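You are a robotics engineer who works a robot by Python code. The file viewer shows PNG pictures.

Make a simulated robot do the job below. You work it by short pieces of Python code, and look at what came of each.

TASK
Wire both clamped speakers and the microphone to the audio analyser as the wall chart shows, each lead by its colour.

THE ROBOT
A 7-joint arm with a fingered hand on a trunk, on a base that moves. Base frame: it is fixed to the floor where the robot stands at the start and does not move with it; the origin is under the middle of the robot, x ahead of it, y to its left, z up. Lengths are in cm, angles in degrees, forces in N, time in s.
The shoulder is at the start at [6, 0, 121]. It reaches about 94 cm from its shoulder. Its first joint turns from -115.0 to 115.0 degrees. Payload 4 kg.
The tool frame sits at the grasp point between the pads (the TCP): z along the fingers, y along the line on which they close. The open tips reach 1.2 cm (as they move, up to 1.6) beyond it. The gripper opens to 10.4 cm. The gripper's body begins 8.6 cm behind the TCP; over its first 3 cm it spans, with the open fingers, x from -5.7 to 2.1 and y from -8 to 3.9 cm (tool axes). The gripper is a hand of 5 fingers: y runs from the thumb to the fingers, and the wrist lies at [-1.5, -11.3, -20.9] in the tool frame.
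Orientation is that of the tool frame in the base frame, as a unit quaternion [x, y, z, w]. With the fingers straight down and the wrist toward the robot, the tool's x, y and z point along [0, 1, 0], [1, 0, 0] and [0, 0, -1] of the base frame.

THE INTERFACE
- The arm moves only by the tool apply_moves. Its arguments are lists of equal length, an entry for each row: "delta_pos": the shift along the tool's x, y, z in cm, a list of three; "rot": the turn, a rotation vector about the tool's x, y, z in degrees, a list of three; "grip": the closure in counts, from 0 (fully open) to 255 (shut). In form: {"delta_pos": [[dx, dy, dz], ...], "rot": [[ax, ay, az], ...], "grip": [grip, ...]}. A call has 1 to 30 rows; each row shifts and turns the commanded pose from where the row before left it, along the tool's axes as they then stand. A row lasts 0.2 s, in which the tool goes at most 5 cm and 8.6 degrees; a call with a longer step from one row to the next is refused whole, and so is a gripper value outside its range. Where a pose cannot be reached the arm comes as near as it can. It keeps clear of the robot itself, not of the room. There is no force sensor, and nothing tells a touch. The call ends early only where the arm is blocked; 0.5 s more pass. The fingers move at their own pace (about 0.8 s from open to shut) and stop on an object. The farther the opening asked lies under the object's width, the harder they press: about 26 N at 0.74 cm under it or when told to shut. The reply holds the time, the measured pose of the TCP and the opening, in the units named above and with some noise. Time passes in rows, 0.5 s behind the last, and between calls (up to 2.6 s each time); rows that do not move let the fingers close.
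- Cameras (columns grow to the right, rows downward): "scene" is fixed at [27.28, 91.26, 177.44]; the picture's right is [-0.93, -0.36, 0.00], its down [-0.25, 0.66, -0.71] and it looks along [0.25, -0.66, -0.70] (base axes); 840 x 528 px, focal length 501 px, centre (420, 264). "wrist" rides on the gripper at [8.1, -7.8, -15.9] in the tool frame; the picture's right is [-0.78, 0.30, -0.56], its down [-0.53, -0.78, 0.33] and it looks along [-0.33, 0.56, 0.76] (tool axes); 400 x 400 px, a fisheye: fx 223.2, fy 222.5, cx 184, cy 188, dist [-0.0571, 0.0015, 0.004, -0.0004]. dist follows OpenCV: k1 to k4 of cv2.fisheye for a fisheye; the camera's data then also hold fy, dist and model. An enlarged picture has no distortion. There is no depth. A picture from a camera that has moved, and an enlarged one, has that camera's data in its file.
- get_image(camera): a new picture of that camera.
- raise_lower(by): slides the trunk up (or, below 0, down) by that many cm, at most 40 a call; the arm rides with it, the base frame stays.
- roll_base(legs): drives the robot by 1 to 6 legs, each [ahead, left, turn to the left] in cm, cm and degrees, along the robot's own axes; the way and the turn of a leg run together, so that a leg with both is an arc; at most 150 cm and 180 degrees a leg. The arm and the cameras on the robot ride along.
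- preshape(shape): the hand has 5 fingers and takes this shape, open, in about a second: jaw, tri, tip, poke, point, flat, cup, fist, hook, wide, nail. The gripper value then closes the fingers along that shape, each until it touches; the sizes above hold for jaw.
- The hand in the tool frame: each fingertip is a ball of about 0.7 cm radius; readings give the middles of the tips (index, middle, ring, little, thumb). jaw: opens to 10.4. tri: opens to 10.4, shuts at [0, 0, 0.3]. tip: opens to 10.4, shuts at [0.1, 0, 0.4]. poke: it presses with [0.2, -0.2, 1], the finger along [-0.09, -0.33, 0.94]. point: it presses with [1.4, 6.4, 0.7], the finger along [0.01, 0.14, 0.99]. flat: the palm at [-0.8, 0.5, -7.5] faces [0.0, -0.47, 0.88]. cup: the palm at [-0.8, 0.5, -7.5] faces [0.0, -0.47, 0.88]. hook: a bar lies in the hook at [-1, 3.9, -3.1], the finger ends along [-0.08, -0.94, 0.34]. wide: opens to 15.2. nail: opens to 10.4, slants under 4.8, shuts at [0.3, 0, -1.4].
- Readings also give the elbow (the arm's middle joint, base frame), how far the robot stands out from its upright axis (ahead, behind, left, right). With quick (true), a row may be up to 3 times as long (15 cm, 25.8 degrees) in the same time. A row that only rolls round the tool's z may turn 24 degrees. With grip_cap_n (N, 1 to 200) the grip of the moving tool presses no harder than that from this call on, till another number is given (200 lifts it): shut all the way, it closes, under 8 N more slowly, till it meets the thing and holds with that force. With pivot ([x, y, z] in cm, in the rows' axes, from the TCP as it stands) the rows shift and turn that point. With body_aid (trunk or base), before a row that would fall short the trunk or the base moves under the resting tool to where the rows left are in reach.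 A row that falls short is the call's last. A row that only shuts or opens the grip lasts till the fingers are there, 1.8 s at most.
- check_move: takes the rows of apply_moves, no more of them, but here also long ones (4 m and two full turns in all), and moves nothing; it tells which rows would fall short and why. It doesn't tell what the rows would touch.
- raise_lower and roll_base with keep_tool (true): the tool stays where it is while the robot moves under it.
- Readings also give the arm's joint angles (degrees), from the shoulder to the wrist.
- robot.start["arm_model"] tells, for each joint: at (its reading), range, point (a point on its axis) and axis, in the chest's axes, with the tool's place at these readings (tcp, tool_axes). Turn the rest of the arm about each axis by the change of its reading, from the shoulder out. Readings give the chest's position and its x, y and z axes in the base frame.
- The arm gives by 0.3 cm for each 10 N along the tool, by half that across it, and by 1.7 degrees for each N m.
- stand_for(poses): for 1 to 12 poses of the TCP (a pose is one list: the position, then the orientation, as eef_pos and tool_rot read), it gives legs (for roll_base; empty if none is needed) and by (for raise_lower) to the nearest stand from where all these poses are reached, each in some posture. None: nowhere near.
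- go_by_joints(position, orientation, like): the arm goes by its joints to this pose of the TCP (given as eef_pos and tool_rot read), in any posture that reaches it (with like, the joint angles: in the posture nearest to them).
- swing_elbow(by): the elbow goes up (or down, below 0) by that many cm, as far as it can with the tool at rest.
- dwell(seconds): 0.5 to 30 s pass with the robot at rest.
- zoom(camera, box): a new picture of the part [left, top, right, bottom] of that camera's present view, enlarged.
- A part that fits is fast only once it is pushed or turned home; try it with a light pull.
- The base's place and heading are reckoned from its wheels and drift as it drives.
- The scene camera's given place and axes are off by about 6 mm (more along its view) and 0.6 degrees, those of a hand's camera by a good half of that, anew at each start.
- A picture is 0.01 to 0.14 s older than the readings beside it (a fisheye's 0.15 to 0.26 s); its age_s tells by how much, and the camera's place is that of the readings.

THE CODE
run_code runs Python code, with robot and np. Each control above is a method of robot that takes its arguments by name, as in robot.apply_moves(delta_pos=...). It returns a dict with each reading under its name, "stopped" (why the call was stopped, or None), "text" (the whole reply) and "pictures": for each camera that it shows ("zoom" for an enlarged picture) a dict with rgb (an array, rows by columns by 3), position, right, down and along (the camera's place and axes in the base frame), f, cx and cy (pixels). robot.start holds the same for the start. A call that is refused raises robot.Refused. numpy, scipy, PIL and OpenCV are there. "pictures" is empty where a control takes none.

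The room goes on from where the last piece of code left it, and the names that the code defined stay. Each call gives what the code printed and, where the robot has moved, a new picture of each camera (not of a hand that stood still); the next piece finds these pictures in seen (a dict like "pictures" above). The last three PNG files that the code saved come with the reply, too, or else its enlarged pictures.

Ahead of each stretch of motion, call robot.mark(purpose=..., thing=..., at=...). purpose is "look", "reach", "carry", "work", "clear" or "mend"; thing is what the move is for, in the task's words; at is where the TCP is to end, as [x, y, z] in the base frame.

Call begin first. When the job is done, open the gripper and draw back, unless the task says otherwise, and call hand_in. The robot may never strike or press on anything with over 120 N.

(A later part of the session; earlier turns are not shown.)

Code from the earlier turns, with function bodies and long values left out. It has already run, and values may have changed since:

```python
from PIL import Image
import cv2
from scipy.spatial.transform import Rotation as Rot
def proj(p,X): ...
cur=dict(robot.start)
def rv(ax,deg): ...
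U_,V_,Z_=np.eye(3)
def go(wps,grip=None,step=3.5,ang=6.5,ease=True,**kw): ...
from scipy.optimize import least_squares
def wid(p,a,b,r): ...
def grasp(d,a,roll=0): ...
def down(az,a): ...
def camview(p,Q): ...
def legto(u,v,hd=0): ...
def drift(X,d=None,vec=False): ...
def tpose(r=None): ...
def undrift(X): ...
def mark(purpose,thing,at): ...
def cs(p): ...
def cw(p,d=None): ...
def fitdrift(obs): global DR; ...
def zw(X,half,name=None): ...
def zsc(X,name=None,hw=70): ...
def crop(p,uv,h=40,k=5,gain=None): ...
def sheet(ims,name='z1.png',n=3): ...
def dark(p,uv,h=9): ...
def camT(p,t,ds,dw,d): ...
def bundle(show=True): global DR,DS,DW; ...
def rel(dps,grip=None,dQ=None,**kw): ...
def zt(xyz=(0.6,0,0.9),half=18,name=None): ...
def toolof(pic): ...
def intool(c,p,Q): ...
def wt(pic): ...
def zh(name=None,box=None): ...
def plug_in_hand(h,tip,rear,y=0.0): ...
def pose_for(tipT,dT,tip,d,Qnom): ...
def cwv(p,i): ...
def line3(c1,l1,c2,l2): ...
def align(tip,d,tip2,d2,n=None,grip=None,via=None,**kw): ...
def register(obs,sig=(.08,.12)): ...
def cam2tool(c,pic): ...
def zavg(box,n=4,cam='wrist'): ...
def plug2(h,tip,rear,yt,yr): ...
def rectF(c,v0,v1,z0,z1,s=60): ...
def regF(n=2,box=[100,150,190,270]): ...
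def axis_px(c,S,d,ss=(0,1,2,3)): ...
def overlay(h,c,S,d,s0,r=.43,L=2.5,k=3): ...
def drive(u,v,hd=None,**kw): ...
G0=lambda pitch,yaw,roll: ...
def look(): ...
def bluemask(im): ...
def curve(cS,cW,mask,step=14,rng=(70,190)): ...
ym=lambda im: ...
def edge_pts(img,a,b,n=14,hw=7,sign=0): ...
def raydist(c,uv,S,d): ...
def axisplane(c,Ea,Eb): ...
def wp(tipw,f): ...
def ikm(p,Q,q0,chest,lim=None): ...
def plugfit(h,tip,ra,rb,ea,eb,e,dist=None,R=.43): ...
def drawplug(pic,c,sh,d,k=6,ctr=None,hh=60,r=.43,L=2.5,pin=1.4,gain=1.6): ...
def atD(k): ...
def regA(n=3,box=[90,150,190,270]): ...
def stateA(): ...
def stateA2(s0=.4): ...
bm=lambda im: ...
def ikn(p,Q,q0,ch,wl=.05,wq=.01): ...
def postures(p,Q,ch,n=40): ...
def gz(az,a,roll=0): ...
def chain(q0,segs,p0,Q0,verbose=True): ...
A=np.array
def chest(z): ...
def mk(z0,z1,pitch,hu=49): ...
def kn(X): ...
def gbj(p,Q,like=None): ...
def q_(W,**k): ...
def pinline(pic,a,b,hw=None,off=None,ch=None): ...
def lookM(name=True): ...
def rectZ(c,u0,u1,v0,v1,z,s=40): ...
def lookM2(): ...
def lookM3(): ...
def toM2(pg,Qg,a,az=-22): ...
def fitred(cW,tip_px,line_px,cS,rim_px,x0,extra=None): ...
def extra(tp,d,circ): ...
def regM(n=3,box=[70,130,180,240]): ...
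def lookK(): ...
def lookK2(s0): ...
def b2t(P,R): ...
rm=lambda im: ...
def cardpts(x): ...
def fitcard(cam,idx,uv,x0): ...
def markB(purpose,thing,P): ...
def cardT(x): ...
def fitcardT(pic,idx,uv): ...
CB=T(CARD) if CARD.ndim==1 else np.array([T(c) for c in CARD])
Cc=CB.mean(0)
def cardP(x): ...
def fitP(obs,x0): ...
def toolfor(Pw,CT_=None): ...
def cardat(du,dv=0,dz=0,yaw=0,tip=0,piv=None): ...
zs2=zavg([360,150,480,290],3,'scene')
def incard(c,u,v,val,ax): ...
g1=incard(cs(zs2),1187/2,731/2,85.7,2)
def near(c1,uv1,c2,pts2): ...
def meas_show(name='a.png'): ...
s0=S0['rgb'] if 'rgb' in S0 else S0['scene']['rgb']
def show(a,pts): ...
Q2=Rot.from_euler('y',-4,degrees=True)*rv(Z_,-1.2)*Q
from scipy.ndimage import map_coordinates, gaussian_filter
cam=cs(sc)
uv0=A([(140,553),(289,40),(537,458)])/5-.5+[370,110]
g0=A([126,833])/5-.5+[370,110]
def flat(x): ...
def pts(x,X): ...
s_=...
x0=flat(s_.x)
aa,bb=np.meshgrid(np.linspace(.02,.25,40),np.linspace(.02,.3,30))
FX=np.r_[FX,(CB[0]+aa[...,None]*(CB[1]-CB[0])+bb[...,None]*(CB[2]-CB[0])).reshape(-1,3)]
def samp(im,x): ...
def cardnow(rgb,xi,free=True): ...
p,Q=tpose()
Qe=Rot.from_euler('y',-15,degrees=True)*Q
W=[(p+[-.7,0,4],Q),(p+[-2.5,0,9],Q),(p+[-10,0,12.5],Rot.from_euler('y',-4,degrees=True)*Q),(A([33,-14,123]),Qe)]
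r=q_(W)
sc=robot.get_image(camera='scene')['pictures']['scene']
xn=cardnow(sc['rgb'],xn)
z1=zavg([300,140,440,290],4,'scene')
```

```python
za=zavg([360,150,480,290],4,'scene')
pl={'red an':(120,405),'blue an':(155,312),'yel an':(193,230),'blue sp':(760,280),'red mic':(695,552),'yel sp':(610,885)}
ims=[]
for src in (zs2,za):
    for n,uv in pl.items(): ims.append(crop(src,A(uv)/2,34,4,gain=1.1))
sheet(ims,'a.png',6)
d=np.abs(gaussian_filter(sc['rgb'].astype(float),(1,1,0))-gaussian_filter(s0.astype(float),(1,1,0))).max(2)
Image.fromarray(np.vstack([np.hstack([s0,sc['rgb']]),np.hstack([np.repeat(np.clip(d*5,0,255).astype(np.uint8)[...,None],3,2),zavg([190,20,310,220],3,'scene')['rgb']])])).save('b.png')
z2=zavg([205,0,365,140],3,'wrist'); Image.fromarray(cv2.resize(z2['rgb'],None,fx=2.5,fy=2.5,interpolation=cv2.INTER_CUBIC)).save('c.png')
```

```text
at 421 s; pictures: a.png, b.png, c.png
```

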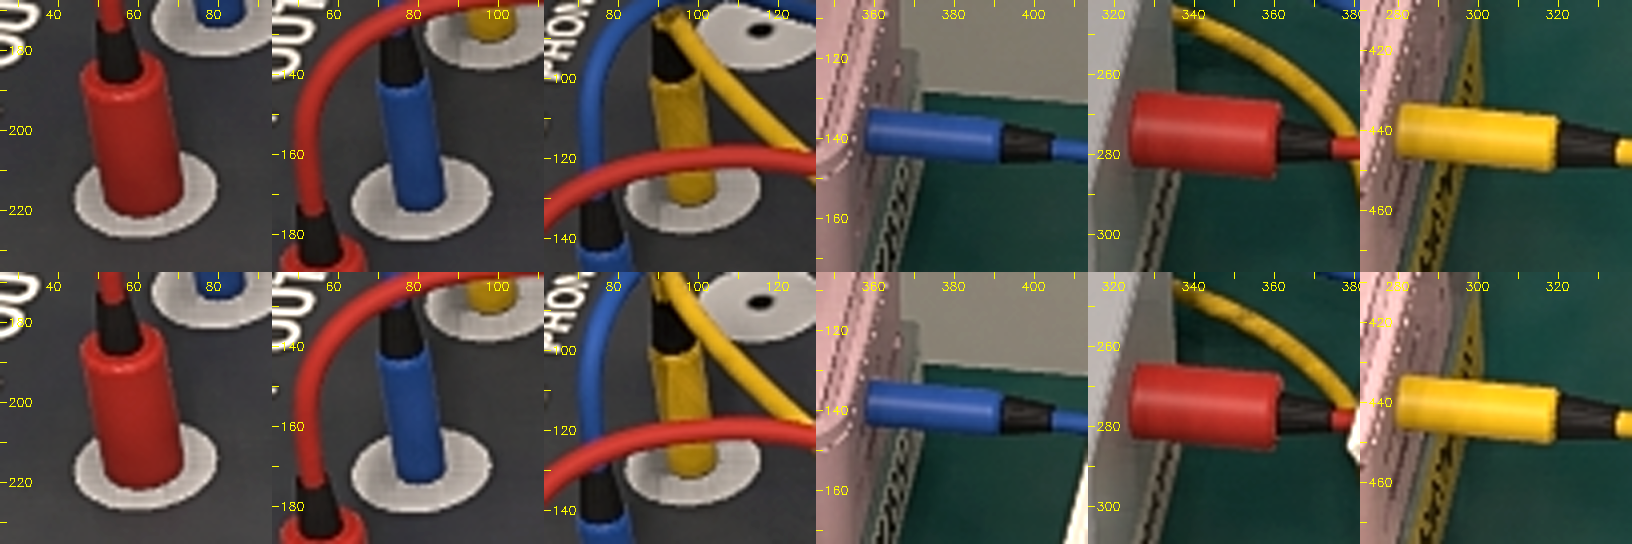

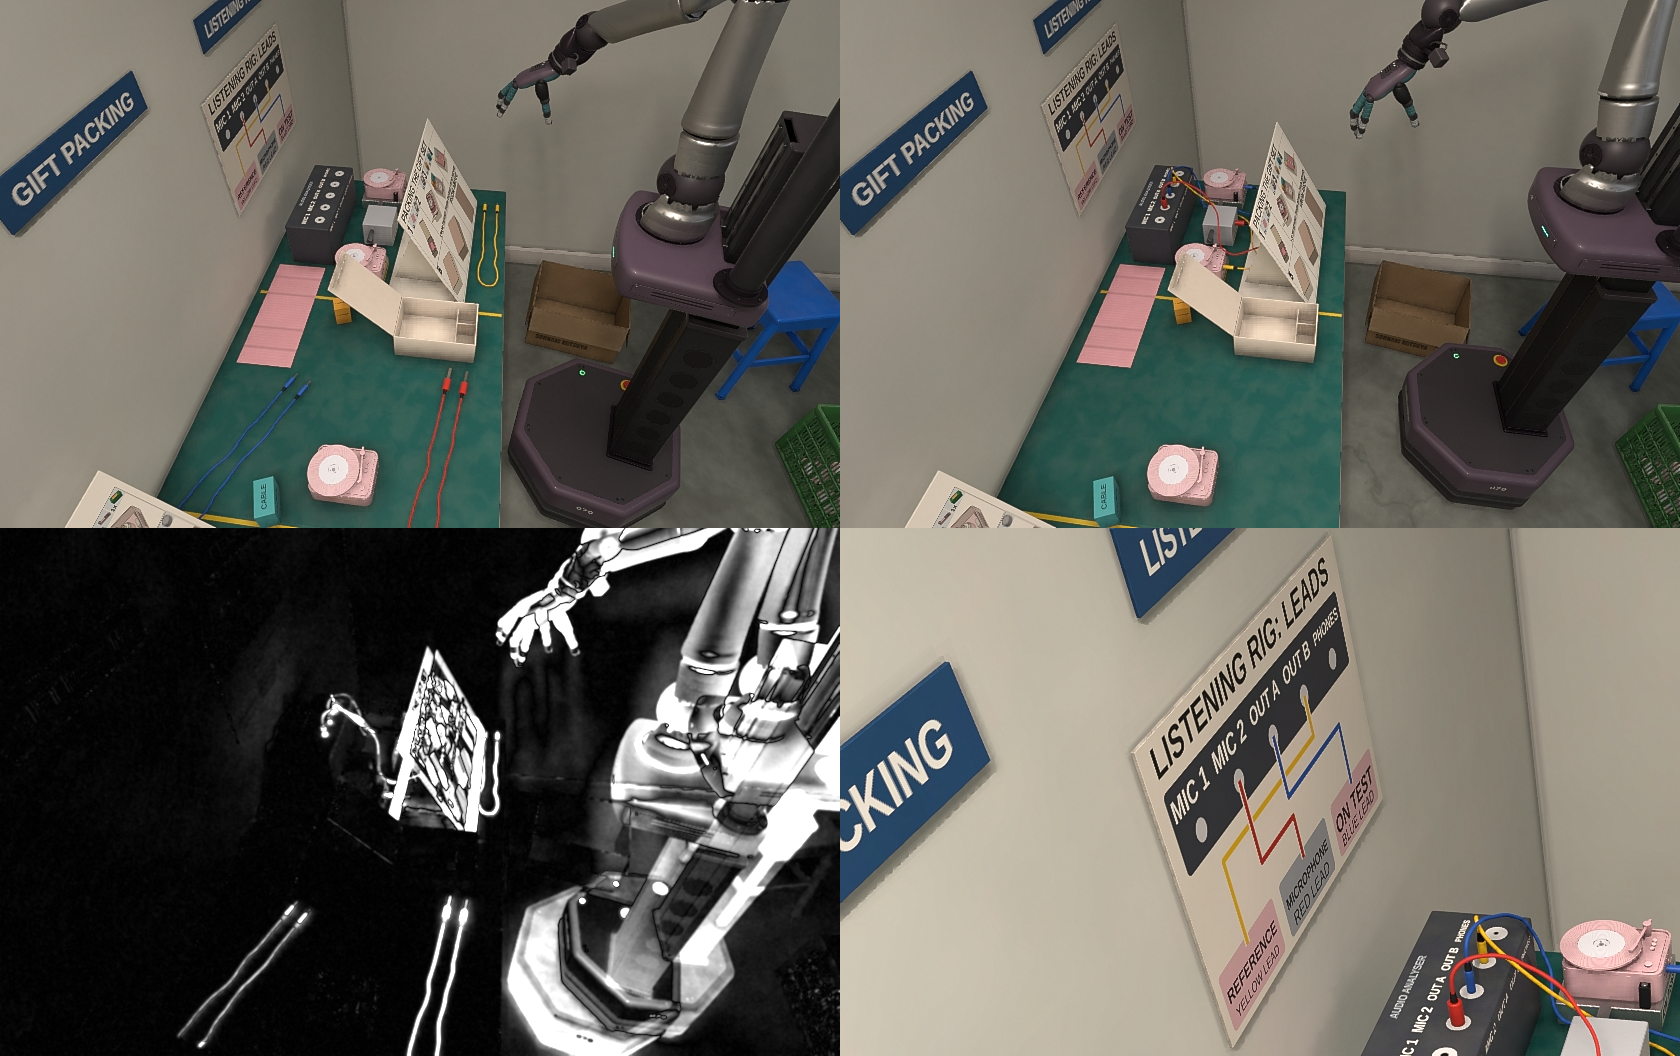

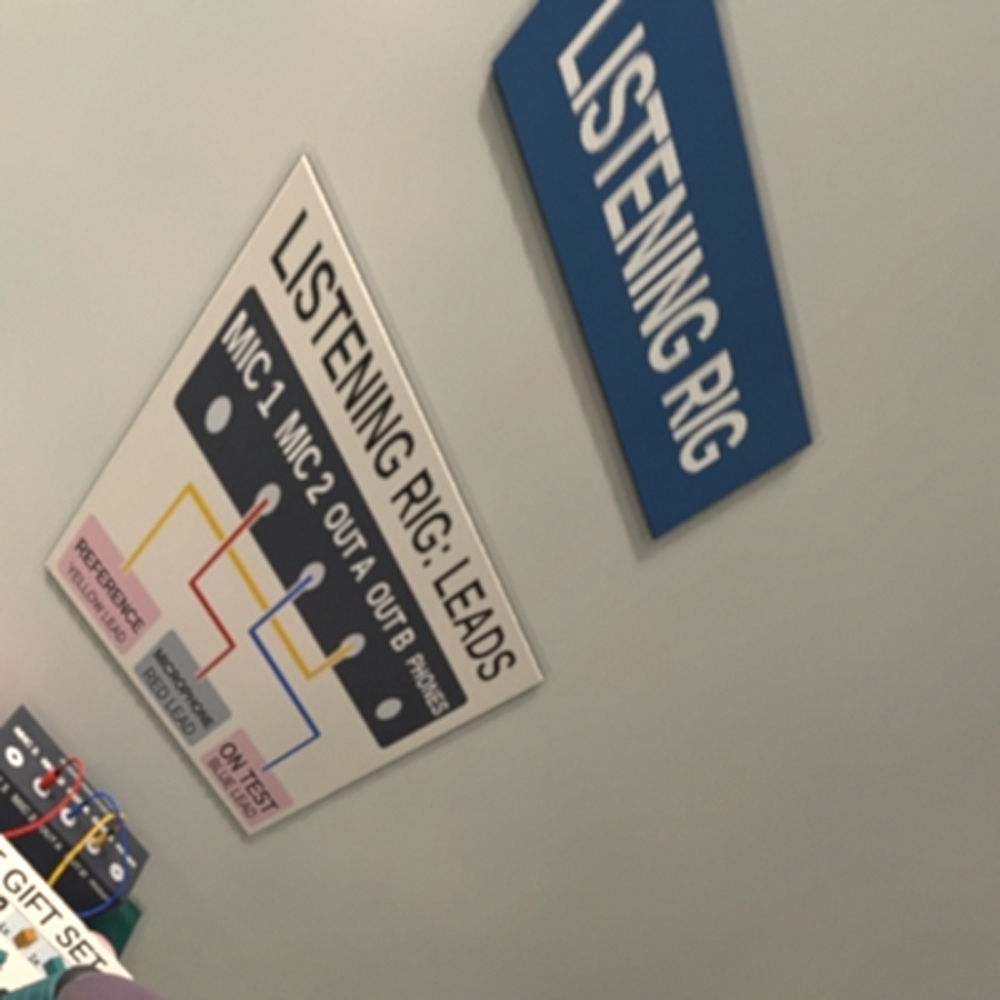

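Request:
hand_in()

```text
Handed in.
```

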